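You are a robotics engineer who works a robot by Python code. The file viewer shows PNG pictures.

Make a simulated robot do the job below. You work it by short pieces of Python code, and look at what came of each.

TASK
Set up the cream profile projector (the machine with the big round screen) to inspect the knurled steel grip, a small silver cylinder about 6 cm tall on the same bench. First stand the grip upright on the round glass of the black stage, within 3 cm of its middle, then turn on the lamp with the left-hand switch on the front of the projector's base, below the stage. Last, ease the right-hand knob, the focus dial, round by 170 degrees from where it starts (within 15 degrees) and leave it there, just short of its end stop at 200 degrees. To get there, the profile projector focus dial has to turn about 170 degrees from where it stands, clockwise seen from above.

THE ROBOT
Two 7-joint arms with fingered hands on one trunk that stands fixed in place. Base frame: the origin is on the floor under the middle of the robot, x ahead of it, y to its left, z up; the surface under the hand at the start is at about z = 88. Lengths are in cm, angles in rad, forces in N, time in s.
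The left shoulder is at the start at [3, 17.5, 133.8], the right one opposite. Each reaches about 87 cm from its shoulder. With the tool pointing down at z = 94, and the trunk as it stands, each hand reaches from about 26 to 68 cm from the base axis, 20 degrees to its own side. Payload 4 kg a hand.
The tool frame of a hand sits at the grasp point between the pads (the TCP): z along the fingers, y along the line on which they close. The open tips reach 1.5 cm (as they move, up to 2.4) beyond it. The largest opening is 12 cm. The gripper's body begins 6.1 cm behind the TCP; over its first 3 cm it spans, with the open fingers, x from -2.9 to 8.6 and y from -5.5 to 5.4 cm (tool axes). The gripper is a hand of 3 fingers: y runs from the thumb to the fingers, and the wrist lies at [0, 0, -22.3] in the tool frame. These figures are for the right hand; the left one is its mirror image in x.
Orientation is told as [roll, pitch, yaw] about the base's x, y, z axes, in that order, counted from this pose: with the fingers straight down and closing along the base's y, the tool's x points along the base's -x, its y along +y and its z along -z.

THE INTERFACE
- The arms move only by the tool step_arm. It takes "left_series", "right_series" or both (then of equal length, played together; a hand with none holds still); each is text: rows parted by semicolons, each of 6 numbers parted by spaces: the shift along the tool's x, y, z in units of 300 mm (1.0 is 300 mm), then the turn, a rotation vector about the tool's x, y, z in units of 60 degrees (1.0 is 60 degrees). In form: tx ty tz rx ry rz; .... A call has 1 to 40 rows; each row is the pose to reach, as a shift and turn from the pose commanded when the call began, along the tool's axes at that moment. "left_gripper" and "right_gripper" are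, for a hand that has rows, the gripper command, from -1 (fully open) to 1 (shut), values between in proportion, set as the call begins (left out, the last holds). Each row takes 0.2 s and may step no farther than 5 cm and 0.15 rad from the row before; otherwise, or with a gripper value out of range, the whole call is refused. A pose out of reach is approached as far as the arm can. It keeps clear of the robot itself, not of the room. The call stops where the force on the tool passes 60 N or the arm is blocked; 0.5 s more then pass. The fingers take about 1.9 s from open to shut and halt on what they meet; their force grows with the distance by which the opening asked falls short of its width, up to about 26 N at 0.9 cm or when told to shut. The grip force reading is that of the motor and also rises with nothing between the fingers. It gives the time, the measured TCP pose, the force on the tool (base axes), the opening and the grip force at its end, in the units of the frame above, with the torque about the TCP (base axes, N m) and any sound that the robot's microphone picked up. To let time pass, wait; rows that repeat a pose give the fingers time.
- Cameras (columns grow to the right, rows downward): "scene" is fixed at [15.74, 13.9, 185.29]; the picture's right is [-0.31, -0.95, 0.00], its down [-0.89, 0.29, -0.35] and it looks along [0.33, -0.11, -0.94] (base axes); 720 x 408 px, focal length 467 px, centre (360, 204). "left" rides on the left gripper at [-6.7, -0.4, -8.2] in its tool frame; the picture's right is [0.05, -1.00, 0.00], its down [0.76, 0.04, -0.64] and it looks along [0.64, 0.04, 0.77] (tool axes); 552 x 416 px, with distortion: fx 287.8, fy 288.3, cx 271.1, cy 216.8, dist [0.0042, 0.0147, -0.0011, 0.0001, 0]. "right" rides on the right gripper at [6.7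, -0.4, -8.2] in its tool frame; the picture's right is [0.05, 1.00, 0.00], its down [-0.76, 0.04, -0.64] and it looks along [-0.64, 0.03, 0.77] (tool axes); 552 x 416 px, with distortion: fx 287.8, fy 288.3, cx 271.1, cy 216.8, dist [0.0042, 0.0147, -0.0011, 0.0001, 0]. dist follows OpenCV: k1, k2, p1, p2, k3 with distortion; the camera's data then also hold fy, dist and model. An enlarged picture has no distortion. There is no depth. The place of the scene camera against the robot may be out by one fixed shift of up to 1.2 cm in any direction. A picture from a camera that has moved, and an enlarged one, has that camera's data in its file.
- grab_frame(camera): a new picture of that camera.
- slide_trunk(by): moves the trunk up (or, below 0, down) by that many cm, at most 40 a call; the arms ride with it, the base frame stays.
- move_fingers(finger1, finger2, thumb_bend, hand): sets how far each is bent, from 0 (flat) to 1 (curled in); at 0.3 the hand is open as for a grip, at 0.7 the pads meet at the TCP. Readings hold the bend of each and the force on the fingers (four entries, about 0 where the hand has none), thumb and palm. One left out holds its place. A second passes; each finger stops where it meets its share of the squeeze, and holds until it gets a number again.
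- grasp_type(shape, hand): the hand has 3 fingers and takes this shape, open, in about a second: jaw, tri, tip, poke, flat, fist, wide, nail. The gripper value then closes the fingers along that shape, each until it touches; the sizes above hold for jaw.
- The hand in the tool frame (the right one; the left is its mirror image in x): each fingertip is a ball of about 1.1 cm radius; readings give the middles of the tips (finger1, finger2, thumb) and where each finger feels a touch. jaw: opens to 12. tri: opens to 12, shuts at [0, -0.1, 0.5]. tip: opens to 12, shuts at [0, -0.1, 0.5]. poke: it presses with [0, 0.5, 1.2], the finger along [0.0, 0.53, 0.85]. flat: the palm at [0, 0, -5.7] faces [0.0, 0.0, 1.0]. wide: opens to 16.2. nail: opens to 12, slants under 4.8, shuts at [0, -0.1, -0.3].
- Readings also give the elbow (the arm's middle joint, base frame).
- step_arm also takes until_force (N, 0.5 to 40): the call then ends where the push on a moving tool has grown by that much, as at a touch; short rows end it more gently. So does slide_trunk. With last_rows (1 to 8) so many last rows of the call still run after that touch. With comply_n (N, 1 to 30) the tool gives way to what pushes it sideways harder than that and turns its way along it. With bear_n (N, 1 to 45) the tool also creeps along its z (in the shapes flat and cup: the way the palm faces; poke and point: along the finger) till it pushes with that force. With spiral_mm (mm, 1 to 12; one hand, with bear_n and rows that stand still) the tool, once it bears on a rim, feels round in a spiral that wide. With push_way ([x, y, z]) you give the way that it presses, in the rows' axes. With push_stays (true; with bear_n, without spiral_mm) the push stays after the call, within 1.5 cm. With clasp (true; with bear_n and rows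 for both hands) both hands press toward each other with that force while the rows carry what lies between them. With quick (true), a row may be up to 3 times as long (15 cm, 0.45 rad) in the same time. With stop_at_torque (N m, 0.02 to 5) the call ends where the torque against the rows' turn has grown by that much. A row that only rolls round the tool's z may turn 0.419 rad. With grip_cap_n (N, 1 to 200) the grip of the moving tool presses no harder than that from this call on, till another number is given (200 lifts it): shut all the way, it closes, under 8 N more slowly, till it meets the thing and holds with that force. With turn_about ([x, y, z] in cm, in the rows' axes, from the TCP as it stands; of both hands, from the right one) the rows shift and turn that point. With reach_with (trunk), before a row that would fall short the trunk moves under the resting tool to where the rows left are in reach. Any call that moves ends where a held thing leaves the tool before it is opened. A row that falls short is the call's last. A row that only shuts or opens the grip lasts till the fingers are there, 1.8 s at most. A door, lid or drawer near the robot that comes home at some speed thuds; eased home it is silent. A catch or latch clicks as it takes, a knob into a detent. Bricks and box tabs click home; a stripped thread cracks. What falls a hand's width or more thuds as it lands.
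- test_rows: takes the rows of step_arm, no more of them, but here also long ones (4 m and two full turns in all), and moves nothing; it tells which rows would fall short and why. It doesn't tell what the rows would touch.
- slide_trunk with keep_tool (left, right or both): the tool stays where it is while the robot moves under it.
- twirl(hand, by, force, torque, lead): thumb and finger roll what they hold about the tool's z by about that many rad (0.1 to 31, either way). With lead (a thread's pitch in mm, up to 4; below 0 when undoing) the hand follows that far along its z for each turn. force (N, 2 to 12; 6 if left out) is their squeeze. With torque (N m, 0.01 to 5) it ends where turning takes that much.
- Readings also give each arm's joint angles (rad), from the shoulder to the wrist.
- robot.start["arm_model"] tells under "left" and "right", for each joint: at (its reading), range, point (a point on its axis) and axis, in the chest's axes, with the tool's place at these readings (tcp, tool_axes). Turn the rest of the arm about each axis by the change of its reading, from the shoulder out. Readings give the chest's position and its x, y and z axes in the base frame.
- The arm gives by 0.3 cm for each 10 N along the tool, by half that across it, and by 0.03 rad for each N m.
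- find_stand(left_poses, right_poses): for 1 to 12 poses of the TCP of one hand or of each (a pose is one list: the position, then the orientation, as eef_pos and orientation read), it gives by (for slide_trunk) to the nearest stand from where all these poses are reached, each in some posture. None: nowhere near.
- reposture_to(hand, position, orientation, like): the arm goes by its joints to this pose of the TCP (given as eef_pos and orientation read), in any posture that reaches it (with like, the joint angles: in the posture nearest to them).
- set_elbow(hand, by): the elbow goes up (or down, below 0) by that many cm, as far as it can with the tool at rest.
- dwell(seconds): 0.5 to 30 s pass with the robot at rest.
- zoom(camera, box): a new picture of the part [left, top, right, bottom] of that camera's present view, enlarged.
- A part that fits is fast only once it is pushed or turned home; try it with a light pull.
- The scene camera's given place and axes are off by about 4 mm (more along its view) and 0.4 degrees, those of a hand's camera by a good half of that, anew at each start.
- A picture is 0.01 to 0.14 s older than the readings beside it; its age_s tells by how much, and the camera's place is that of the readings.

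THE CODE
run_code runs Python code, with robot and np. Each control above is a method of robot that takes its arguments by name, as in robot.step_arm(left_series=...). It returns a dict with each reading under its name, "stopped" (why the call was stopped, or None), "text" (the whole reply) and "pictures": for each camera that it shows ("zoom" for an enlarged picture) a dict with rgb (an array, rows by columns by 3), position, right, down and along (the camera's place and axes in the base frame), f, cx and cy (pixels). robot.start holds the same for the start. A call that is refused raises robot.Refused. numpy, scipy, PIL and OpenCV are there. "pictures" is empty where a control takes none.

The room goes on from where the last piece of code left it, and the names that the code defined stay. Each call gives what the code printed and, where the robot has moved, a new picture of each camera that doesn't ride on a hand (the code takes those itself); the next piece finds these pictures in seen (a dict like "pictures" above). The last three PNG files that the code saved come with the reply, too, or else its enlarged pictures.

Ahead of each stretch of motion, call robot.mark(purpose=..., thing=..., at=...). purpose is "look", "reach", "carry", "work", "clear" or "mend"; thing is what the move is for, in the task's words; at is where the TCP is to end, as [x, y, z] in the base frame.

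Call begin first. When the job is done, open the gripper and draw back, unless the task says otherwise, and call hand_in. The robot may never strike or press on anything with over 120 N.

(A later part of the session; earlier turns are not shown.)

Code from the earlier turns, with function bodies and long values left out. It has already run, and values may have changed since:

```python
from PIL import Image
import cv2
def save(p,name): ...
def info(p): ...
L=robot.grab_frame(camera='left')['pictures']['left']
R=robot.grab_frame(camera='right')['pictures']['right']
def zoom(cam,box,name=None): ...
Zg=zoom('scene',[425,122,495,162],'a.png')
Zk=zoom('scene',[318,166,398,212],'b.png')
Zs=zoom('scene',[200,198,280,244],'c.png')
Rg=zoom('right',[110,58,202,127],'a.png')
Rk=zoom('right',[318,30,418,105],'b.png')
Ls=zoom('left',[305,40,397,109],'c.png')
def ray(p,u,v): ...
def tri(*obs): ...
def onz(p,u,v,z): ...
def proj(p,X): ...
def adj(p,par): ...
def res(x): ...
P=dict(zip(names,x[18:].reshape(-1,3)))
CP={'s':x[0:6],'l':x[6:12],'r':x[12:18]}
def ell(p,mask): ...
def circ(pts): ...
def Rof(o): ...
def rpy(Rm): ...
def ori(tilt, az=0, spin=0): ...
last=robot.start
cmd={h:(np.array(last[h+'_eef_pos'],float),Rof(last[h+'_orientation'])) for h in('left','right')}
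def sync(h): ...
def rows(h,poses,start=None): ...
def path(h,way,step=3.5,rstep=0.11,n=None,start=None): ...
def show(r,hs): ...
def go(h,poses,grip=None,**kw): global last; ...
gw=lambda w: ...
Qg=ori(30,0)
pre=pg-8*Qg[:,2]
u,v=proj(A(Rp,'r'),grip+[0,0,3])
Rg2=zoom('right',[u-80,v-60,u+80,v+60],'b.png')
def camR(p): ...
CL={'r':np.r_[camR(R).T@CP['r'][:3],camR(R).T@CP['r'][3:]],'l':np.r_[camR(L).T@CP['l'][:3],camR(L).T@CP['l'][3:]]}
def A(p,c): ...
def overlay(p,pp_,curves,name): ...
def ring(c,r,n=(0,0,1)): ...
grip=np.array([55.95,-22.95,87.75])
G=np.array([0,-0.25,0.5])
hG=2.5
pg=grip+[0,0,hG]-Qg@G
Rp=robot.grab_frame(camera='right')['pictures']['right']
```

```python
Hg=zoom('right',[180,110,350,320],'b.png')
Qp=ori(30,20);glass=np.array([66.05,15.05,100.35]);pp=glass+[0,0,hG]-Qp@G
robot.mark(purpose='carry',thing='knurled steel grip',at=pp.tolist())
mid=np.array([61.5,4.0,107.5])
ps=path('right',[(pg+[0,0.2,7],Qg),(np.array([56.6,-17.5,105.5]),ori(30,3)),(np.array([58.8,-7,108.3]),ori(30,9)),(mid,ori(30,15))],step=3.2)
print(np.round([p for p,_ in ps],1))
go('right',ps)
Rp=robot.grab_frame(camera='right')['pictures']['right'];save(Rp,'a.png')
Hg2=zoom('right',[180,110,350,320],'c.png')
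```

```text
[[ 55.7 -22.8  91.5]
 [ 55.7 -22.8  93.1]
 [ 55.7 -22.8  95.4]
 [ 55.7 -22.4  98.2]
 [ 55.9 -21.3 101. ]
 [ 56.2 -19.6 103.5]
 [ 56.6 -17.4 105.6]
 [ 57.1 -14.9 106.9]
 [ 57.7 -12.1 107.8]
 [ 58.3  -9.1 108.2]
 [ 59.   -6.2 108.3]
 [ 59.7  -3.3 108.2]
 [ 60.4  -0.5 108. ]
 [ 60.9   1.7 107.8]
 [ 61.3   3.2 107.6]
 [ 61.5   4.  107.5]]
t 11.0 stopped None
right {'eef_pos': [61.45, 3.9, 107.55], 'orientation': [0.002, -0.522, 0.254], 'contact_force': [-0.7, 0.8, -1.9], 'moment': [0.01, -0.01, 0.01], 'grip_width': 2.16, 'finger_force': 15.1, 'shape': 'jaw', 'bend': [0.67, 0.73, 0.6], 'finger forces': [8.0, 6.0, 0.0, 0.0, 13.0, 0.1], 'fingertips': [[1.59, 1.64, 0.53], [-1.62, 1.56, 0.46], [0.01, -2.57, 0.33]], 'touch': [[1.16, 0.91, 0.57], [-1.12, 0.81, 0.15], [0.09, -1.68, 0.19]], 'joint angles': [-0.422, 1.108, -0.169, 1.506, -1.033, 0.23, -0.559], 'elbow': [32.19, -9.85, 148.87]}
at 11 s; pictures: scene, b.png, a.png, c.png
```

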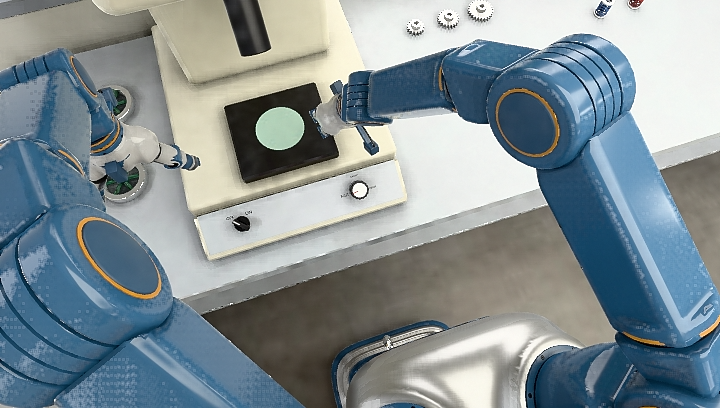

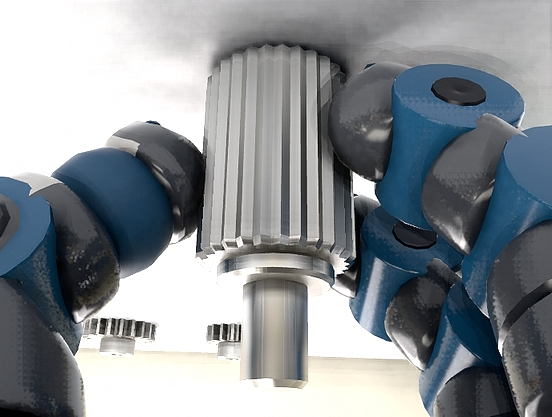

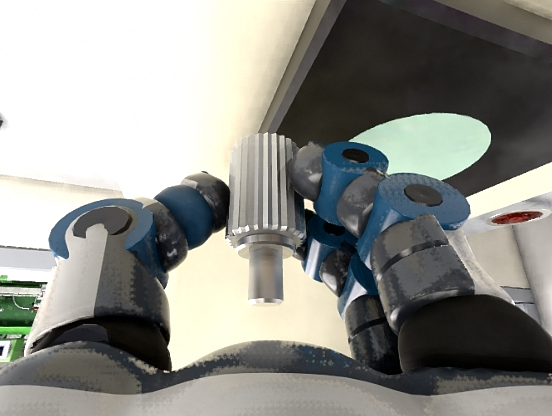

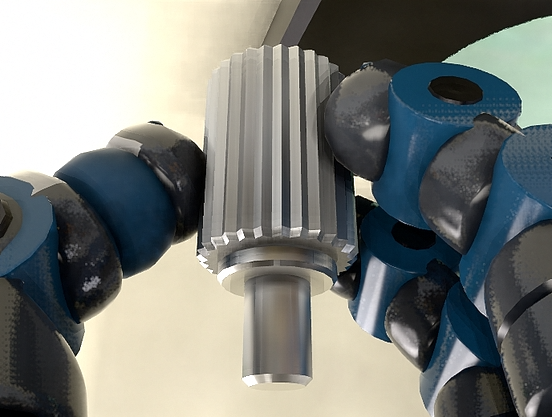

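```python
a=np.array(Hg['rgb']);b=np.array(Hg2['rgb'])
im=np.hstack([cv2.resize(z[20:410,170:380],None,fx=2.5,fy=2.5,interpolation=cv2.INTER_CUBIC) for z in(a,b)])
Image.fromarray(im.astype(np.uint8)).save('a.png')
print(info(Hg),info(Hg2))
im=Rp['rgb'].astype(int);m=(im[...,1]>im[...,0]+10)&(im[...,1]>200);m[:,:340]=0
c=ell(Rp,m);c=c[(c[:,1]<140)|((c[:,0]>455)&(c[:,1]<180))]
for z in(100,100.35,100.7):
    pts=np.array([onz(A(Rp,'r'),u,v,z) for u,v in c]);print(z,circ(pts))
```

```text
{'position': [45.74, -23.06, 94.64], 'right': [-0.048, 0.998, -0.03], 'down': [0.34, 0.045, 0.939], 'along': [0.939, 0.035, -0.342], 'f': 573.2, 'cx': 288.1, 'cy': 211.8, 'age_s': 0.043} {'position': [52.21, 1.1, 111.33], 'right': [-0.298, 0.954, -0.023], 'down': [0.322, 0.124, 0.939], 'along': [0.898, 0.273, -0.344], 'f': 573.2, 'cx': 288.1, 'cy': 211.8, 'age_s': 0.025}
100 (array([66.57623284, 15.61979213]), np.float64(5.056457285515862))
100.35 (array([66.12262118, 15.17188513]), np.float64(4.901024608792043))
100.7 (array([65.67042089, 14.72389968]), np.float64(4.746449184145851))
at 11 s; pictures: a.png
```

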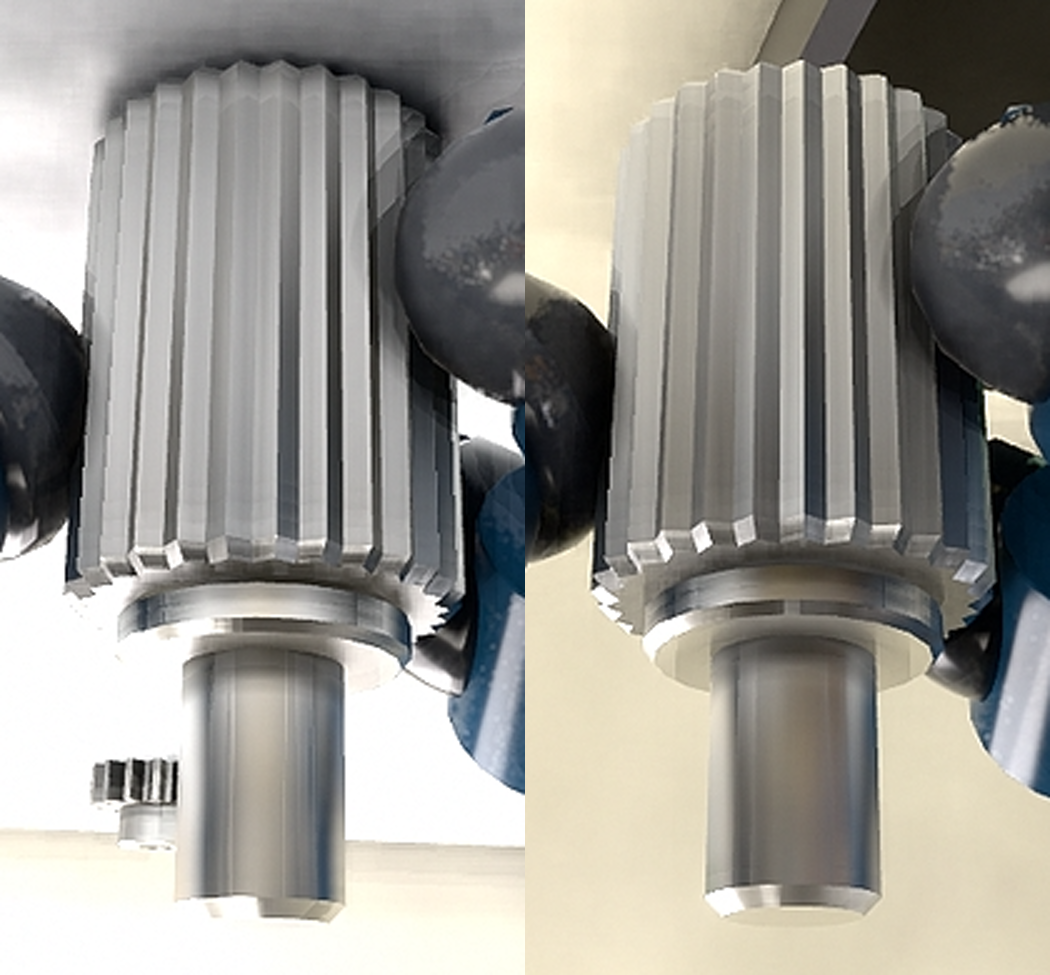

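```python
Qp=ori(26,20);glass=np.array([65.9,15.1,100.35]);pp=glass+[0,0,hG+0.05]-Qp@G
robot.mark(purpose='carry',thing='knurled steel grip',at=pp.tolist())
ps=path('right',[(np.array([64.6,12.2,106.2]),ori(27,19)),(pp+[0,0,1.2],Qp)],step=2.5)
t=robot.test_rows(right_series=rows('right',ps+[(pp-[0,0,.6],Qp)]))['text'];print(t)
assert 'every row is in reach' in t
go('right',ps)
if not last['stopped']:
    go('right',[(pp+[0,0,dz],Qp) for dz in np.arange(0.9,-0.75,-0.2)],until_force=3)
print(pp)
Rp=robot.grab_frame(camera='right')['pictures']['right'];save(Rp,'a.png')
Hg3=zoom('right',[180,110,350,320],'c.png')
```

```text
every row is in reach
right fingertips at the last pose, as now bent (base frame): [[63.9, 16.3, 101.6], [66.6, 17.1, 103.1], [66.6, 12.8, 102.5]]
t 13.0 stopped None
right {'eef_pos': [65.71, 15.19, 104.52], 'orientation': [-0.001, -0.455, 0.348], 'contact_force': [-0.7, 0.2, -2.7], 'moment': [0.01, 0.01, -0.02], 'grip_width': 2.09, 'finger_force': 15.1, 'shape': 'jaw', 'bend': [0.67, 0.72, 0.6], 'finger forces': [8.4, 6.0, 0.0, 0.1, 12.4, 0.0], 'fingertips': [[1.59, 1.64, 0.53], [-1.44, 1.42, 0.51], [0.01, -2.57, 0.33]], 'touch': [[1.17, 0.91, 0.62], [-1.11, 0.97, 0.19], [0.15, -1.65, 0.29]], 'joint angles': [-0.358, 1.491, 0.183, 0.819, -0.871, 0.654, -0.99], 'elbow': [34.28, -5.48, 137.32]}
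t 15.2 stopped stopped in row 8 (right hand): the force on the tool changed by as much as was asked; the commanded pose now lies on the row's line, as far along as the tool got
right {'eef_pos': [65.63, 15.25, 103.34], 'orientation': [-0.001, -0.455, 0.346], 'contact_force': [-0.6, -0.5, -1.1], 'moment': [0.06, -0.01, 0.01], 'grip_width': 2.09, 'finger_force': 15.0, 'shape': 'jaw', 'bend': [0.72, 0.72, 0.6], 'finger forces': [9.8, 7.0, 0.0, 0.0, 14.1, 0.0], 'fingertips': [[1.45, 1.54, 0.39], [-1.44, 1.42, 0.51], [-0.02, -2.7, 0.29]], 'touch': [[1.22, 0.93, 0.51], [-1.07, 0.75, 0.14], [0.13, -1.86, 0.32]], 'joint angles': [-0.354, 1.52, 0.18, 0.798, -0.871, 0.642, -0.993], 'elbow': [33.83, -5.21, 136.31]}
[ 65.6085279   15.25995727 103.34939702]
at 15 s; pictures: scene, a.png, c.png
```

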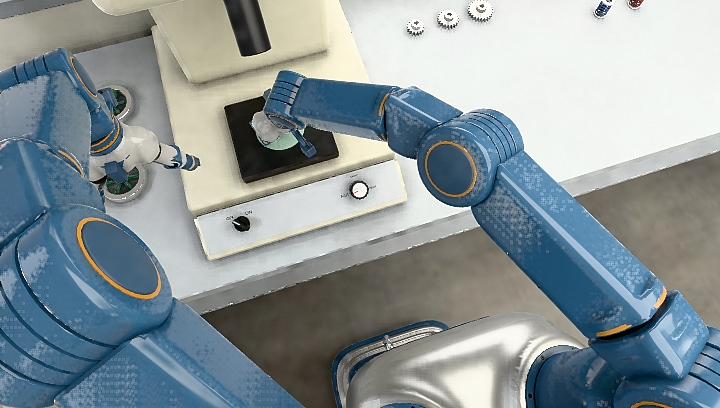

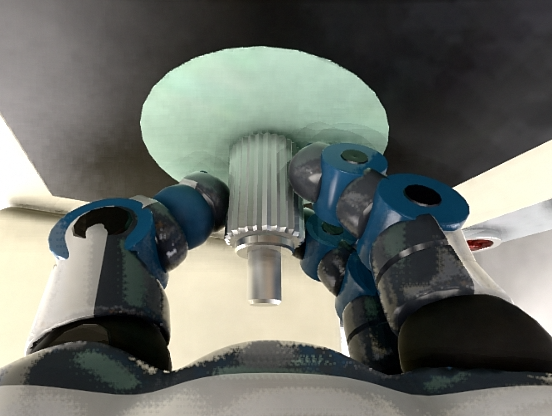

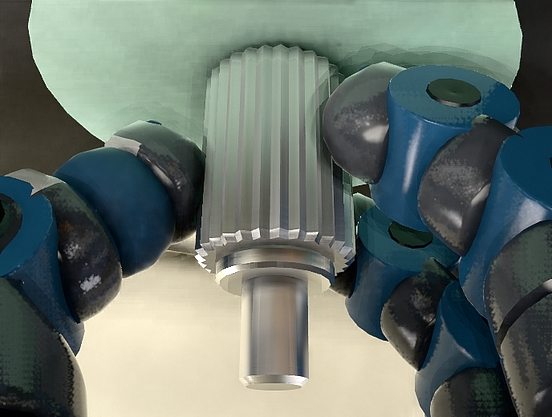

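```python
nrm=np.array([-0.483,0,0.8757]);up=np.array([0.8757,0,0.483]);Qk=ori(28.9,0)
knob=P['knob'].copy()
prek=knob+7*nrm
robot.mark(purpose='clear',thing='knurled steel grip',at=prek.tolist())
go('right',[cmd['right']],grip=gw(6))
print(last['right_grip_width'])
assert last['right_grip_width']>5.3
p0=cmd['right'][0]
ps=path('right',[(p0+[-3.6,-1.3,3.8],ori(27,20)),(np.array([55,10.0,108.0]),ori(28,13)),(np.array([49,5.3,105.5]),ori(28.9,4)),(prek,Qk)],step=3)
print(np.round([p for p,_ in ps],1))
go('right',ps)
Rp=robot.grab_frame(camera='right')['pictures']['right'];save(Rp,'a.png')
Zp=zoom('scene',[225,92,335,160],'b.png')
```

```text
t 16.8 stopped None
right {'eef_pos': [65.61, 15.26, 103.32], 'orientation': [-0.002, -0.455, 0.348], 'contact_force': [-0.2, -0.5, 0.6], 'mean force': [-0.12, 0.19, -0.52], 'moment': [-0.01, 0.02, -0.04], 'grip_width': 5.98, 'finger_force': 0.1, 'shape': 'jaw', 'bend': [0.5, 0.5, 0.5], 'finger forces': [0.0, 0.0, 0.0, 0.1, 0.0, 0.1], 'fingertips': [[1.51, 4.05, 0.54], [-1.47, 4.05, 0.5], [-0.02, -4.18, 0.3]], 'joint angles': [-0.354, 1.52, 0.178, 0.799, -0.873, 0.641, -0.99], 'elbow': [33.83, -5.21, 136.31]}
5.98
[[ 65.1  15.1 104. ]
 [ 64.   14.7 105.4]
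 [ 62.2  14.  107. ]
 [ 60.   13.  108. ]
 [ 57.7  11.7 108.2]
 [ 55.3  10.2 108. ]
 [ 53.    8.5 107.6]
 [ 50.9   6.9 106.8]
 [ 49.2   5.4 105.6]
 [ 47.7   4.2 104. ]
 [ 46.8   3.4 102.7]
 [ 46.3   3.1 102. ]]
t 19.6 stopped None
right {'eef_pos': [46.31, 3.07, 102.17], 'orientation': [0.002, -0.503, 0.0], 'contact_force': [0.4, 0.7, -0.3], 'moment': [-0.01, 0.01, -0.02], 'grip_width': 6.0, 'finger_force': 0.1, 'shape': 'jaw', 'bend': [0.5, 0.5, 0.5], 'finger forces': [0.0, 0.1, 0.0, 0.0, 0.1, 0.0], 'fingertips': [[1.51, 4.05, 0.54], [-1.47, 4.05, 0.5], [-0.02, -4.18, 0.3]], 'joint angles': [-1.159, 1.396, -0.812, 2.016, -0.738, -0.286, 0.047], 'elbow': [18.83, 9.0, 147.21]}
at 20 s; pictures: scene, a.png, b.png
```

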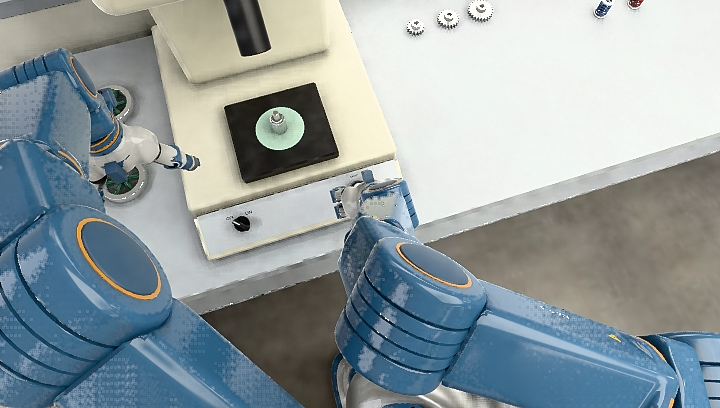

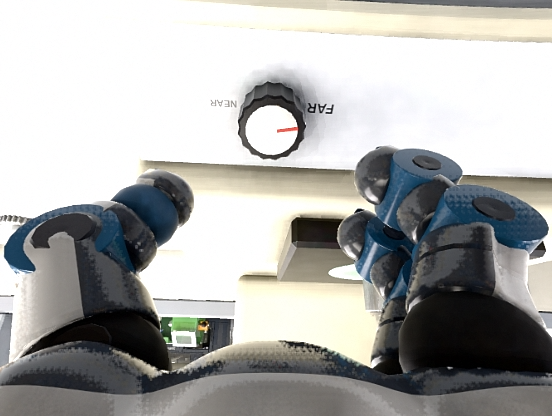

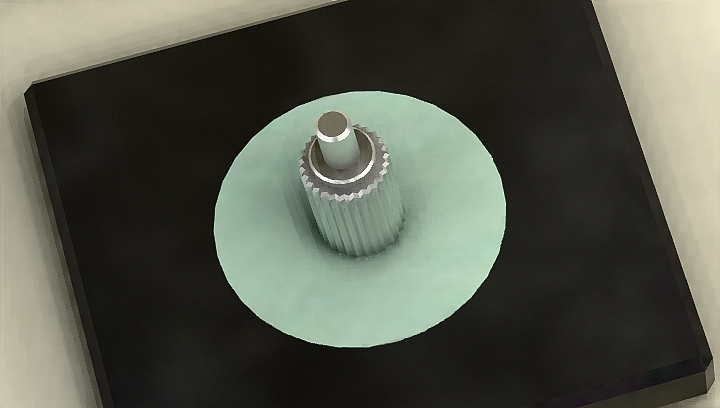

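```python
print('grip top on stage',onz(A(Zp,'s'),332,124,106.55))
def onh(p,u,v,h):
    o,d=ray(p,u,v);return o+d*((P['pTL']+h*nrm-o)@nrm)/(d@nrm)
for h in(0.3,0.7): print('disc',h,onh(A(Zs,'s'),378,229,h)-h*nrm)
print('bar top s',[np.round(onh(A(Zs,'s'),u,v,2.76),2) for u,v in[(299,209),(438,279)]])
print('bar top l',[np.round(onh(A(Ls,'l'),u,v,2.76),2) for u,v in[(233,251),(331,347)]])
sw=onh(A(Zs,'s'),368.5,244,2.76);print('sw top',sw,sw-2.76*nrm)
Qs=ori(28.9,0,-45);Qs2=ori(28.9,0,45)
ps_=sw-0.15*nrm;pres=sw+5.5*nrm
way=path('left',[(np.array([48,31,109.]),ori(20,0,-30)),(pres,Qs)])
print(np.round([p for p,_ in way],1))
print(robot.test_rows(left_series=rows('left',way+[(ps_,Qs),(ps_,ori(28.9,0,0)),(ps_,Qs2)]))['text'])
Rk2=zoom('right',[200,70,345,178],'b.png');print(info(Rk2))
```

```text
grip top on stage [ 65.88  14.99 106.55]
disc 0.3 [50.94632884 28.01411902 93.51889865]
disc 0.7 [50.99427415 27.95599275 93.5453433 ]
bar top s [array([50.73, 29.17, 96.55]), array([48.61, 26.74, 95.39])]
bar top l [array([50.75, 29.18, 96.56]), array([48.66, 26.94, 95.41])]
sw top [49.67632384 27.95773825 95.97062022] [51.00940384 27.95773825 93.55368822]
[[ 52.3  36.5 119.6]
 [ 51.7  35.8 118.6]
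 [ 50.9  34.9 117. ]
 [ 50.   34.  115.3]
 [ 49.2  33.  113.5]
 [ 48.6  32.1 111.5]
 [ 48.   31.1 109.1]
 [ 47.6  30.  106.5]
 [ 47.3  29.  103.8]
 [ 47.1  28.3 101.8]
 [ 47.   28.  100.8]]
every row is in reach
left fingertips at the last pose, as now bent (base frame): [[55.2, 31.8, 98.5], [53.3, 34.0, 97.5], [45.3, 22.8, 93.3]]
{'position': [36.63, 2.49, 106.22], 'right': [-0.046, 0.999, -0.025], 'down': [0.359, 0.04, 0.932], 'along': [0.932, 0.034, -0.361], 'f': 1096.3, 'cx': 270.5, 'cy': 560.2, 'age_s': 0.034}
at 20 s; pictures: scene, b.png
```

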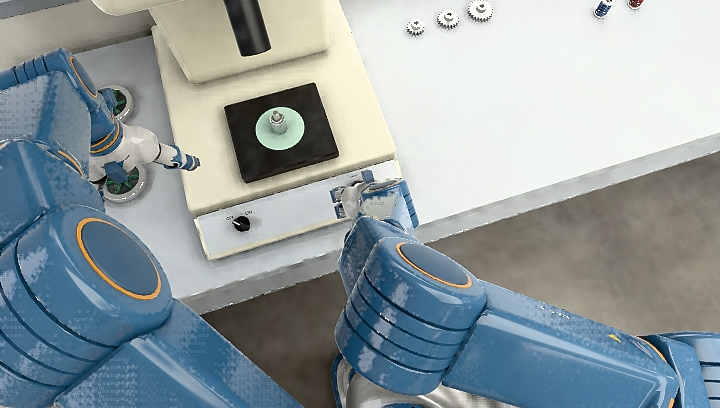

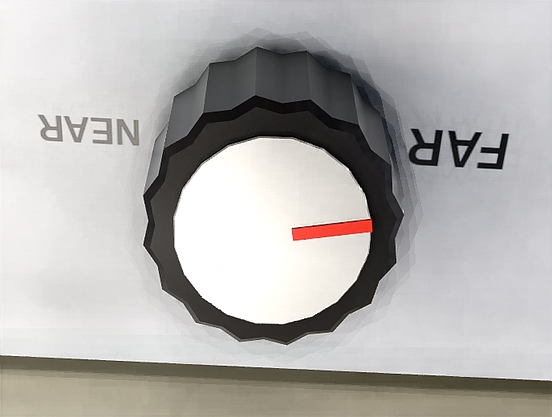

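```python
robot.mark(purpose='reach',thing='left-hand switch (lamp)',at=ps_.tolist())
go('left',way,grip=gw(4))
print(last['right_eef_pos'],last['right_elbow'])
Lp=robot.grab_frame(camera='left')['pictures']['left'];save(Lp,'a.png')
u,v=proj(A(Lp,'l'),sw-1.3*nrm);print(u,v)
Ls2=zoom('left',[u-80,v-60,u+80,v+60],'b.png');print(info(Ls2))
```

```text
t 22.2 stopped None
left {'eef_pos': [46.97, 27.79, 100.74], 'orientation': [-0.368, -0.344, 0.851], 'contact_force': [0.4, 0.8, -0.5], 'moment': [-0.02, 0.0, 0.0], 'grip_width': 3.99, 'finger_force': 0.0, 'shape': 'jaw', 'bend': [0.57, 0.57, 0.57], 'finger forces': [0.1, 0.0, 0.0, 0.0, 0.0, 0.1], 'fingertips': [[-1.55, 3.0, 0.5], [1.54, 3.0, 0.48], [0.01, -3.18, 0.28]], 'joint angles': [0.206, 0.826, -0.23, 2.135, -0.08, -0.393, 2.037], 'elbow': [28.99, 30.16, 150.72]}
[46.26, 3.11, 102.12] [18.95, 9.08, 146.73]
270.13417846051965 139.49250323867392
{'position': [47.38, 32.4, 110.42], 'right': [0.587, -0.744, 0.32], 'down': [-0.808, -0.512, 0.292], 'along': [-0.053, -0.43, -0.902], 'f': 993.0, 'cx': 279.4, 'cy': 473.9, 'age_s': 0.023}
at 22 s; pictures: scene, a.png, b.png
```

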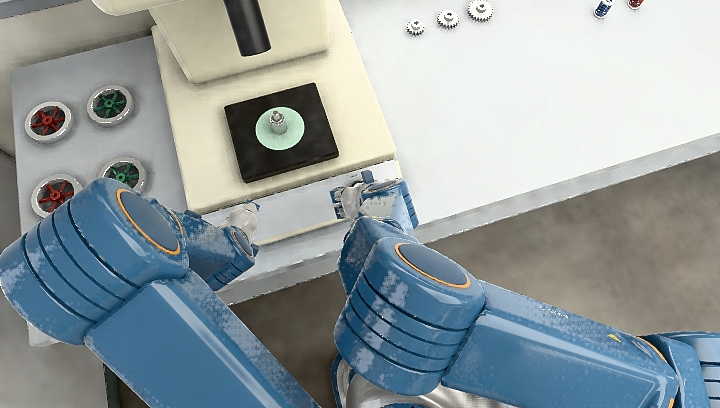

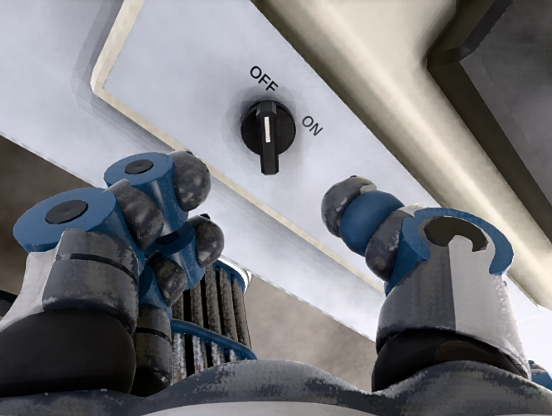

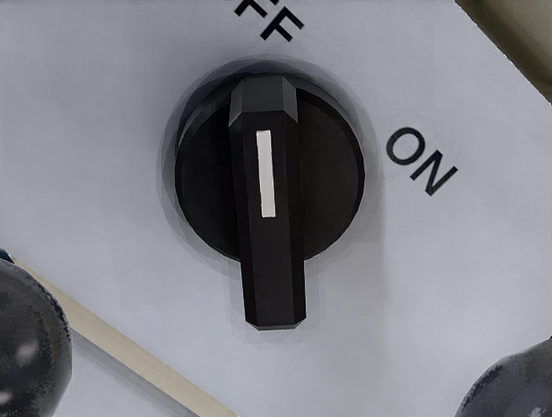

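```python
wo=tri((A(Zs,'s'),303,212),(A(Ls,'l'),237,255),(A(Ls2,'l'),264,131));wi=tri((A(Zs,'s'),356,238),(A(Ls,'l'),279,294),(A(Ls2,'l'),268.5,217))
print(wo,wi,(wo[0]-P['pTL'])@nrm,(wi[0]-P['pTL'])@nrm)
print('raw',tri((Ls,237,255),(Ls2,264,131)),tri((Ls,279,294),(Ls2,268.5,217)))
print('ON N',tri((A(Zs,'s'),452,125),(A(Ls,'l'),418,96),(A(Ls2,'l'),436,176)))
e=[onh(A(Ls2,'l'),u,v,2.76) for u,v in[(263.5,121),(275,328)]];print(e,(e[0]+e[1])/2)
overlay(Ls2,A(Ls2,'l'),[ring(sw-2.76*nrm+h*nrm,1.55,nrm) for h in(0,0.7)]+[ring(sw,0.1,nrm)],'a.png')
```

```text
(array([50.69, 29.14, 96.47]), array([0.04, 0.06, 0.09])) (array([49.89, 28.23, 96.02]), array([0.04, 0.07, 0.1 ])) 2.7080862840629467 2.7004212840629434
raw (array([50.3 , 29.2 , 96.84]), array([0.05, 0.05])) (array([49.51, 28.33, 96.48]), array([0.03, 0.03]))
ON N (array([52.54, 25.77, 94.33]), array([0.03, 0.05, 0.07]))
[array([50.80690192, 29.33825894, 96.59420045]), array([48.73864597, 27.00935892, 95.45343578])] [49.77277394 28.17380893 96.02381811]
at 22 s; pictures: a.png
```

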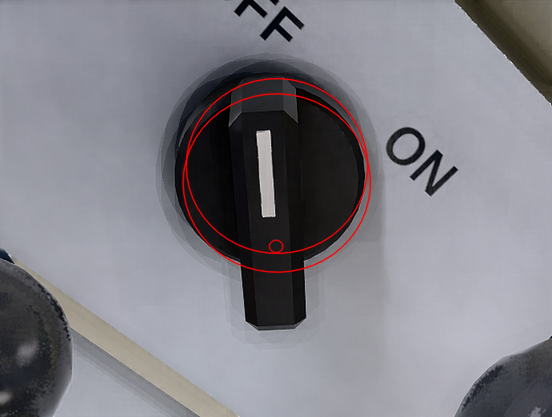

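```python
sw=np.array([49.68,28.1,96.02]);Gs=np.array([0,-0.1,0.1])
sp=lambda a:(sw-ori(28.9,0,a)@Gs,ori(28.9,0,a))
robot.mark(purpose='reach',thing='left-hand switch (lamp)',at=sp(-45)[0].tolist())
go('left',path('left',[sp(-45)],step=1.8))
assert not last['stopped'] and np.linalg.norm(last['left_contact_force'])<4
go('left',[cmd['left']],grip=1,grip_cap_n=18)
Lp=robot.grab_frame(camera='left')['pictures']['left'];save(Lp,'a.png')
```

```text
t 23.5 stopped None
left {'eef_pos': [49.55, 28.11, 96.14], 'orientation': [-0.366, -0.344, 0.849], 'contact_force': [0.3, 0.3, -0.1], 'moment': [0.03, -0.02, 0.04], 'grip_width': 4.01, 'finger_force': 0.1, 'shape': 'jaw', 'bend': [0.57, 0.57, 0.57], 'finger forces': [0.0, 0.1, 0.0, 0.1, 0.1, 0.1], 'fingertips': [[-1.55, 3.0, 0.5], [1.54, 3.0, 0.48], [0.01, -3.18, 0.28]], 'joint angles': [0.253, 0.977, -0.201, 1.969, -0.079, -0.386, 2.032], 'elbow': [31.3, 30.47, 145.82]}
t 25.7 stopped None
left {'eef_pos': [49.66, 28.14, 96.02], 'orientation': [-0.37, -0.344, 0.849], 'contact_force': [2.8, -1.4, -1.1], 'mean force': [0.47, -0.14, 0.09], 'moment': [0.08, 0.04, 0.01], 'grip_width': 0.48, 'finger_force': 18.1, 'shape': 'jaw', 'bend': [0.67, 0.67, 0.68], 'finger forces': [7.9, 8.0, 0.1, 0.0, 17.4, 0.0], 'fingertips': [[-1.52, 1.33, 0.67], [1.5, 1.27, 0.63], [0.01, -1.41, 0.33]], 'touch': [[-1.47, 0.5, 0.67], [1.51, 0.5, 0.62], [0.0, -0.51, 0.26]], 'joint angles': [0.253, 0.983, -0.201, 1.963, -0.079, -0.384, 2.032], 'elbow': [31.59, 30.22, 145.54]}
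at 26 s; pictures: scene, a.png
```

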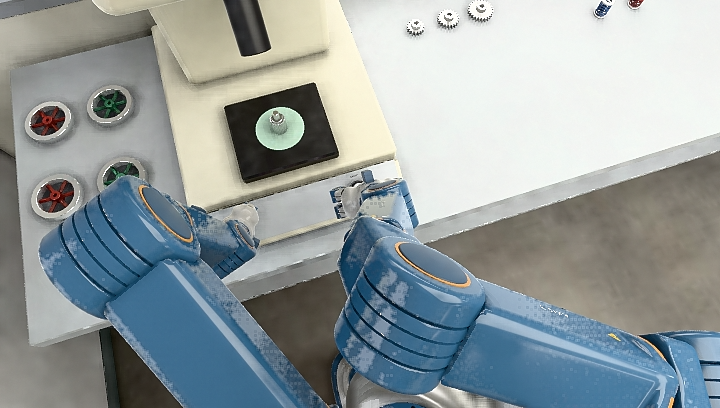

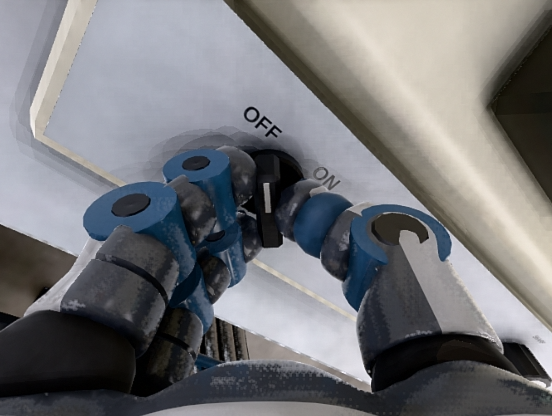

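```python
robot.mark(purpose='work',thing='left-hand switch (lamp)',at=sp(45)[0].tolist())
angs=-45+90*np.array([.04,.11,.19,.27,.35,.43,.51,.59,.67,.75,.83,.90,.96,1.0])
go('left',[sp(a) for a in angs],stop_at_torque=0.45)
print([l for l in last['text'].split('\n') if not l.startswith(('left_','right_'))])
Lp=robot.grab_frame(camera='left')['pictures']['left'];save(Lp,'a.png')
Ls3=zoom('left',[180,90,380,260],'b.png')
```

```text
t 29.5 stopped None
left {'eef_pos': [49.71, 28.0, 96.14], 'orientation': [0.372, -0.347, -0.854], 'contact_force': [1.8, -2.3, -2.4], 'moment': [0.01, 0.02, 0.02], 'grip_width': 0.48, 'finger_force': 17.6, 'shape': 'jaw', 'bend': [0.73, 0.73, 0.68], 'finger forces': [7.2, 6.4, 0.1, 0.0, 17.3, 0.1], 'fingertips': [[-1.49, 1.22, 0.6], [1.48, 1.17, 0.71], [-0.01, -1.47, 0.36]], 'touch': [[-1.57, 0.46, 0.59], [1.5, 0.42, 0.61], [0.03, -0.61, 0.34]], 'joint angles': [-0.101, 1.108, -0.63, 1.972, -0.588, -0.513, 1.25], 'elbow': [34.15, 20.62, 145.49]}
['time_s: 29.5', "left joints allow a turn about the tool's z of: [0.0, -4.887]", 'trunk travel left (down, up): [-39.8, 14.2]', 'chest position: [0.18, -0.02, 133.4]', 'chest axes: [[1.0, 0.0, -0.0013], [0.0, 1.0, 0.0], [0.0013, 0.0, 1.0]]', 'heard: click']
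at 30 s; pictures: scene, a.png, b.png
```

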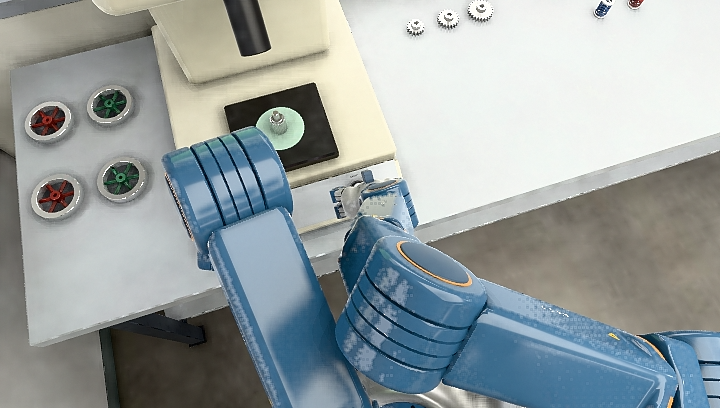

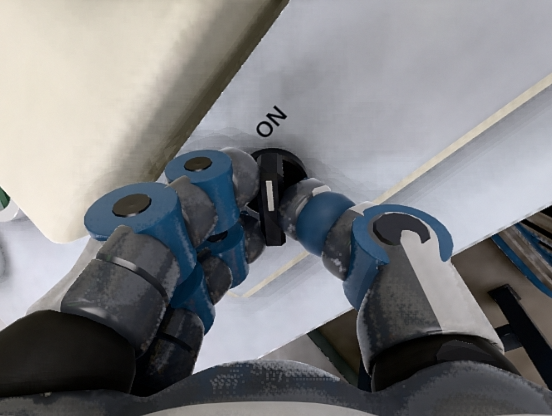

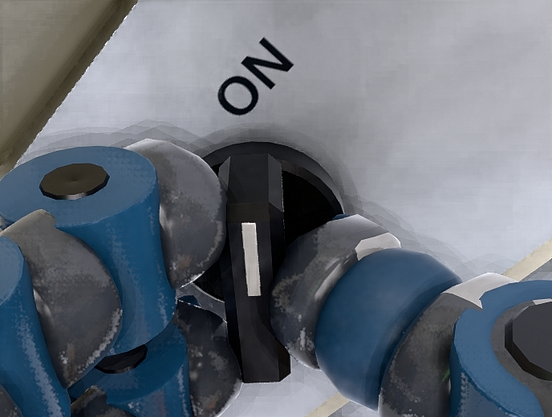

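```python
end=np.array([44,38,112.])
robot.mark(purpose='clear',thing='left-hand switch (lamp)',at=end.tolist())
go('left',[cmd['left']],grip=gw(3.5))
assert last['left_grip_width']>3
p0,Q0=cmd['left']
ps=path('left',[(p0+4.5*nrm,Q0),(np.array([45,32,106.5]),ori(24,0,30)),(end,ori(18,0,10))],step=3.2)
print(np.round([p for p,_ in ps],1))
go('left',ps)
print(last['right_eef_pos'],last['right_orientation'],last['right_joint angles'],cmd['right'][0])
Zs4=zoom('scene',[200,198,280,244],'a.png')
Rk3=zoom('right',[200,70,345,178],'b.png');print(info(Rk3))
```

```text
t 31.5 stopped None
left {'eef_pos': [49.47, 28.21, 96.3], 'orientation': [0.371, -0.348, -0.854], 'contact_force': [0.1, 0.4, -0.2], 'mean force': [0.16, -0.59, -1.4], 'moment': [0.0, -0.01, 0.0], 'grip_width': 3.62, 'finger_force': 0.0, 'shape': 'jaw', 'bend': [0.59, 0.59, 0.58], 'finger forces': [0.0, 0.1, 0.0, 0.1, 0.1, 0.0], 'fingertips': [[-1.44, 2.75, 0.51], [1.52, 2.81, 0.46], [-0.04, -2.93, 0.28]], 'joint angles': [-0.101, 1.105, -0.63, 1.976, -0.588, -0.515, 1.248], 'elbow': [34.24, 20.75, 145.27]}
[[ 49.2  28.1  97. ]
 [ 48.2  28.   98.9]
 [ 46.9  28.5 101.3]
 [ 45.9  29.8 103.7]
 [ 45.2  31.4 105.8]
 [ 44.7  33.1 107.7]
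 [ 44.4  34.7 109.3]
 [ 44.1  36.3 110.6]
 [ 44.   37.5 111.6]
 [ 44.   38.  112. ]]
t 34.0 stopped None
left {'eef_pos': [43.81, 37.88, 112.15], 'orientation': [0.061, -0.309, -0.187], 'contact_force': [-0.4, 0.3, 0.9], 'moment': [0.0, 0.01, 0.0], 'grip_width': 3.62, 'finger_force': 0.1, 'shape': 'jaw', 'bend': [0.59, 0.58, 0.58], 'finger forces': [0.0, 0.0, 0.1, 0.0, 0.0, 0.0], 'fingertips': [[-1.44, 2.75, 0.51], [1.52, 2.81, 0.46], [-0.04, -2.93, 0.28]], 'joint angles': [0.513, 0.433, -0.003, 2.044, -0.555, 0.253, 1.332], 'elbow': [17.98, 35.23, 157.66]}
[46.3, 3.08, 102.13] [0.001, -0.501, -0.001] [-1.161, 1.398, -0.81, 2.016, -0.738, -0.286, 0.047] [ 46.34365015   3.08422296 102.03100974]
{'position': [36.5, 2.64, 106.0], 'right': [-0.048, 0.998, -0.027], 'down': [0.362, 0.042, 0.931], 'along': [0.931, 0.035, -0.363], 'f': 1096.3, 'cx': 270.5, 'cy': 560.2, 'age_s': 0.05}
at 34 s; pictures: scene, a.png, b.png
```

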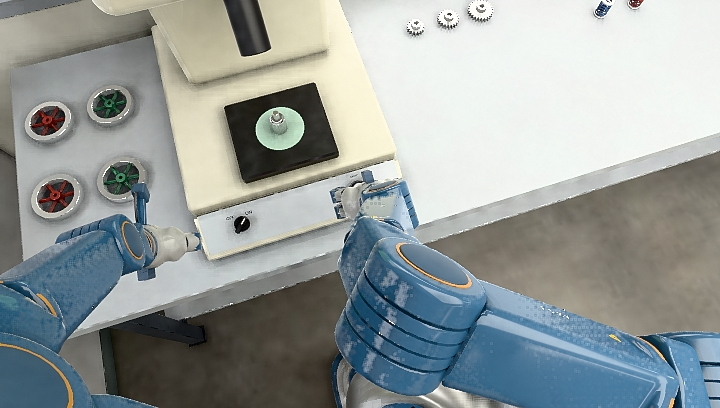

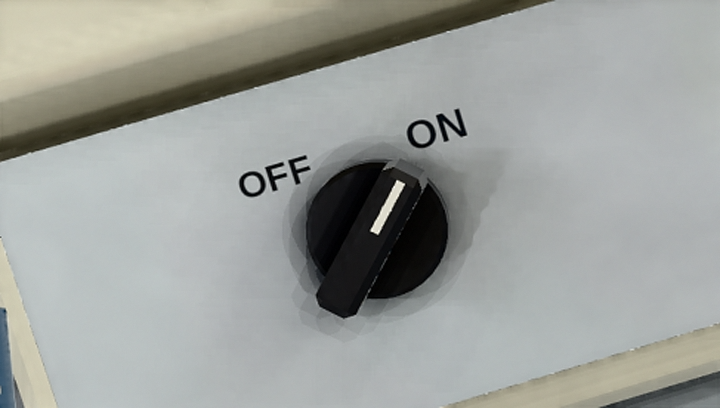

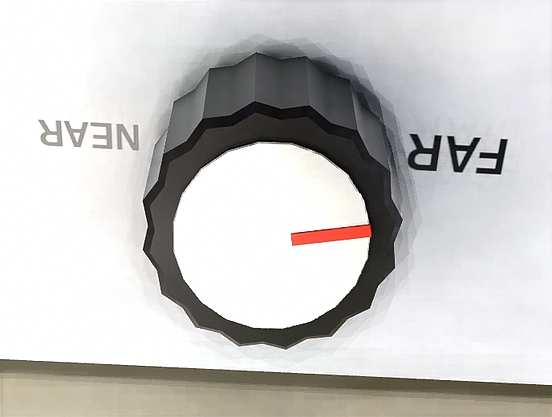

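```python
def dial(p,c,h=2.8):
    q=A(p,c);im=np.array(p['rgb']).astype(int)
    m=(im[...,0]>im[...,1]+70)&(im[...,0]>im[...,2]+70)
    n_,lab,st,_=cv2.connectedComponentsWithStats(m.astype(np.uint8));k=1+np.argmax(st[1:,4]);vv,uu=np.nonzero(lab==k)
    X=np.array([onh(q,u,v,h) for u,v in zip(uu[::2],vv[::2])]);Y=np.c_[X@up,-X[:,1]]
    c0=Y.mean(0);d=np.linalg.svd(Y-c0,full_matrices=False)[2][0]
    kc=np.array([knob@up,-knob[1]])
    if d@(c0-kc)<0:d=-d
    return np.degrees(np.arctan2(d[1],d[0])),np.degrees(np.arctan2((c0-kc)[1],(c0-kc)[0])),len(uu)
kt=tri((A(Zk,'s'),376,214),(A(Rk,'r'),307,189),(A(Rk2,'r'),273,228),(A(Rk3,'r'),272,233));print(kt,(kt[0]-P['pTL'])@nrm)
print('raw',tri((Rk,307,189),(Rk3,272,233)))
print('red',tri((A(Zk,'s'),364,221),(A(Rk,'r'),323,188),(A(Rk3,'r'),291.5,240)))
print('FAR',tri((A(Zk,'s'),216,270),(A(Rk,'r'),437,213),(A(Rk3,'r'),494,159)))
knob=kt[0];hk=(knob-P['pTL'])@nrm
print(dial(Zk,'s',hk),dial(Rk,'r',hk),dial(Rk3,'r',hk))
overlay(Rk3,A(Rk3,'r'),[ring(knob,1.45,nrm),ring(knob-0.15*nrm,1.9,nrm),ring(knob-hk*nrm,1.9,nrm)],'a.png')
Gk=np.array([0,-0.3,-0.55])
kp=lambda a:(knob-ori(28.9,0,a)@Gk,ori(28.9,0,a))
for a0 in(0,-15,-30):
    print(a0,robot.test_rows(right_series=rows('right',[kp(a0+d) for d in np.linspace(0,178,9)]))['text'])
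```

```text
(array([49.81,  3.1 , 95.52]), array([0.09, 0.1 , 0.12, 0.16])) 2.3012112840629424
raw (array([50.18,  3.03, 95.34]), array([0.01, 0.01]))
red (array([49.75,  3.44, 95.55]), array([0.08, 0.06, 0.05]))
FAR (array([50.58,  6.85, 93.05]), array([0.06, 0.04, 0.05]))
(np.float64(-99.78314326787519), np.float64(-96.51370317039843), 426) (np.float64(-100.03737020619438), np.float64(-99.30451457385048), 740) (np.float64(-99.92527957095028), np.float64(-101.01971698145395), 1037)
0 every row is in reach
right fingertips at the last pose, as now bent (base frame): [[51.7, -1.2, 95.5], [49.1, -1.4, 94.0], [50.0, 6.9, 94.8]]
-15 every row is in reach
right fingertips at the last pose, as now bent (base frame): [[52.6, -0.7, 96.0], [50.1, -1.6, 94.6], [49.2, 6.7, 94.3]]
-30 every row is in reach
right fingertips at the last pose, as now bent (base frame): [[53.4, 0.1, 96.4], [51.2, -1.5, 95.2], [48.3, 6.3, 93.8]]
at 34 s; pictures: scene, a.png
```

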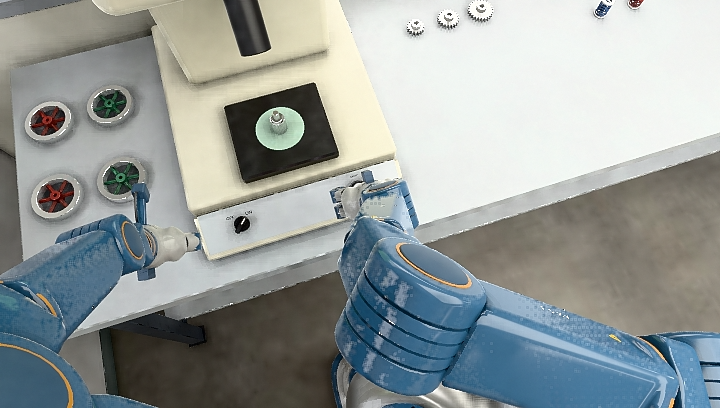

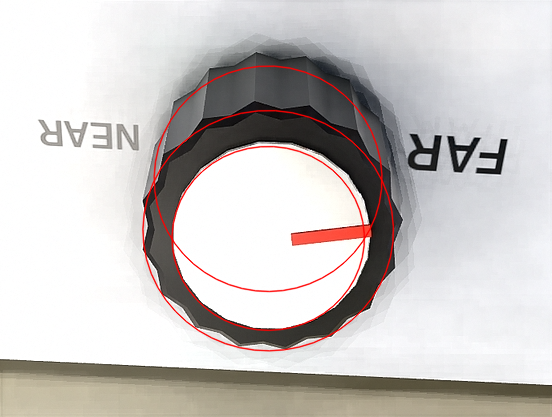

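```python
knob=89.86*up+59.55*nrm+np.array([0,3.12,0]);print(knob)
Gk=np.array([0,0.1,-0.4]);a0=-15
robot.mark(purpose='reach',thing='focus dial (right-hand knob)',at=kp(a0)[0].tolist())
go('right',path('right',[kp(a0)],step=2.0,rstep=0.08))
assert not last['stopped'] and np.linalg.norm(last['right_contact_force'])<4
go('right',[cmd['right']],grip=1,grip_cap_n=18)
Rp=robot.grab_frame(camera='right')['pictures']['right'];save(Rp,'a.png')
Rk4=zoom('right',[170,110,370,300],'b.png')
hk=(knob-P['pTL'])@nrm;print(dial(Rk4,'r',hk))
print(robot.test_rows(right_series=rows('right',[kp(a0+d) for d in np.linspace(0,180,19)]))['text'])
```

```text
[49.927752  3.12     95.550315]
t 35.6 stopped None
right {'eef_pos': [50.05, 2.86, 95.19], 'orientation': [-0.145, -0.484, 0.305], 'contact_force': [0.3, 0.3, -0.7], 'moment': [0.02, 0.02, -0.01], 'grip_width': 6.0, 'finger_force': 0.1, 'shape': 'jaw', 'bend': [0.5, 0.5, 0.5], 'finger forces': [0.0, 0.0, 0.1, 0.0, 0.0, 0.0], 'fingertips': [[1.51, 4.05, 0.54], [-1.47, 4.05, 0.5], [-0.02, -4.18, 0.3]], 'joint angles': [-1.059, 1.634, -0.838, 1.785, -0.785, -0.332, -0.08], 'elbow': [21.62, 10.14, 138.99]}
t 38.0 stopped None
right {'eef_pos': [50.07, 2.83, 95.16], 'orientation': [-0.144, -0.482, 0.303], 'contact_force': [0.1, -2.5, -2.0], 'mean force': [0.26, -0.65, -0.23], 'moment': [0.02, -0.01, 0.03], 'grip_width': 3.09, 'finger_force': 18.0, 'shape': 'jaw', 'bend': [0.61, 0.6, 0.6], 'finger forces': [5.1, 5.5, 0.1, 0.0, 13.2, 0.0], 'fingertips': [[1.55, 2.52, 0.43], [-1.59, 2.5, 0.53], [0.03, -2.72, 0.29]], 'touch': [[1.14, 1.74, 0.43], [-1.12, 1.78, 0.5], [-0.15, -1.78, 0.32]], 'joint angles': [-1.058, 1.632, -0.836, 1.785, -0.785, -0.332, -0.08], 'elbow': [21.5, 9.9, 138.92]}
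(np.float64(-99.27811061031606), np.float64(-101.95076151748732), 583)
every row is in reach
right fingertips at the last pose, as now bent (base frame): [[52.2, 1.1, 96.0], [49.5, 0.3, 94.4], [49.6, 5.7, 94.6]]
at 38 s; pictures: scene, a.png, b.png
```

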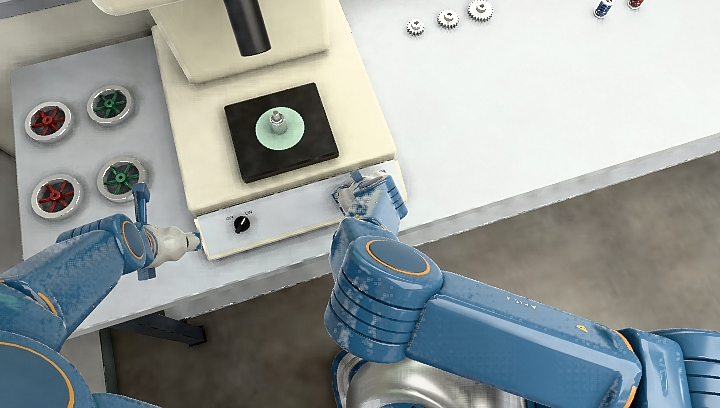

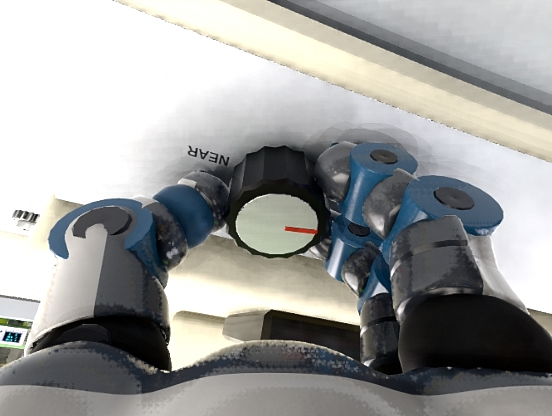

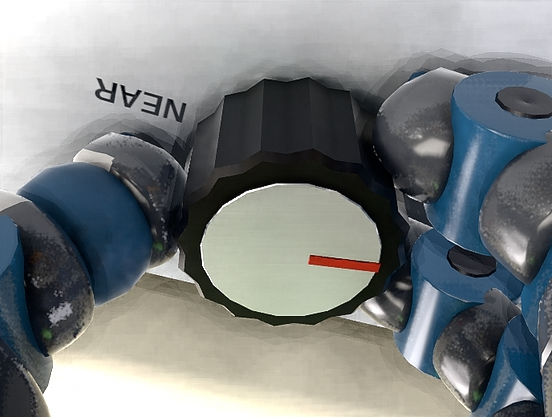

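```python
robot.mark(purpose='work',thing='focus dial (right-hand knob)',at=kp(a0+170)[0].tolist())
w=np.r_[0.35,0.7,np.ones(22),0.75,0.5,0.25];angs=a0+170*np.cumsum(w)/w.sum()
go('right',[kp(a) for a in angs],stop_at_torque=0.45)
print([l for l in last['text'].split('\n') if not l.startswith(('left_','right_'))])
Rp=robot.grab_frame(camera='right')['pictures']['right'];save(Rp,'a.png')
Rk5=zoom('right',[170,110,370,300],'b.png');print(dial(Rk5,'r',hk))
```

```text
t 43.8 stopped None
right {'eef_pos': [50.08, 3.16, 95.05], 'orientation': [0.227, 0.451, -2.651], 'contact_force': [0.8, -0.2, -3.6], 'moment': [-0.05, 0.04, 0.01], 'grip_width': 3.04, 'finger_force': 17.7, 'shape': 'jaw', 'bend': [0.61, 0.61, 0.6], 'finger forces': [7.8, 9.8, 0.0, 0.1, 14.8, 0.1], 'fingertips': [[1.54, 2.43, 0.43], [-1.59, 2.5, 0.53], [0.03, -2.72, 0.29]], 'touch': [[1.0, 1.81, 0.42], [-1.25, 1.78, 0.54], [-0.1, -1.8, 0.29]], 'joint angles': [-0.754, 1.395, -0.464, 1.784, 0.506, -0.243, 1.251], 'elbow': [28.37, 1.53, 143.68]}
['time_s: 43.8', "right joints allow a turn about the tool's z of: [3.665, -3.665]", 'trunk travel left (down, up): [-39.8, 14.2]', 'chest position: [0.02, 0.01, 133.54]', 'chest axes: [[1.0, 0.0, -0.0008], [0.0, 1.0, 0.0001], [0.0008, -0.0001, 1.0]]']
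(np.float64(70.86007628345266), np.float64(73.77368867740377), 581)
at 44 s; pictures: scene, a.png, b.png
```

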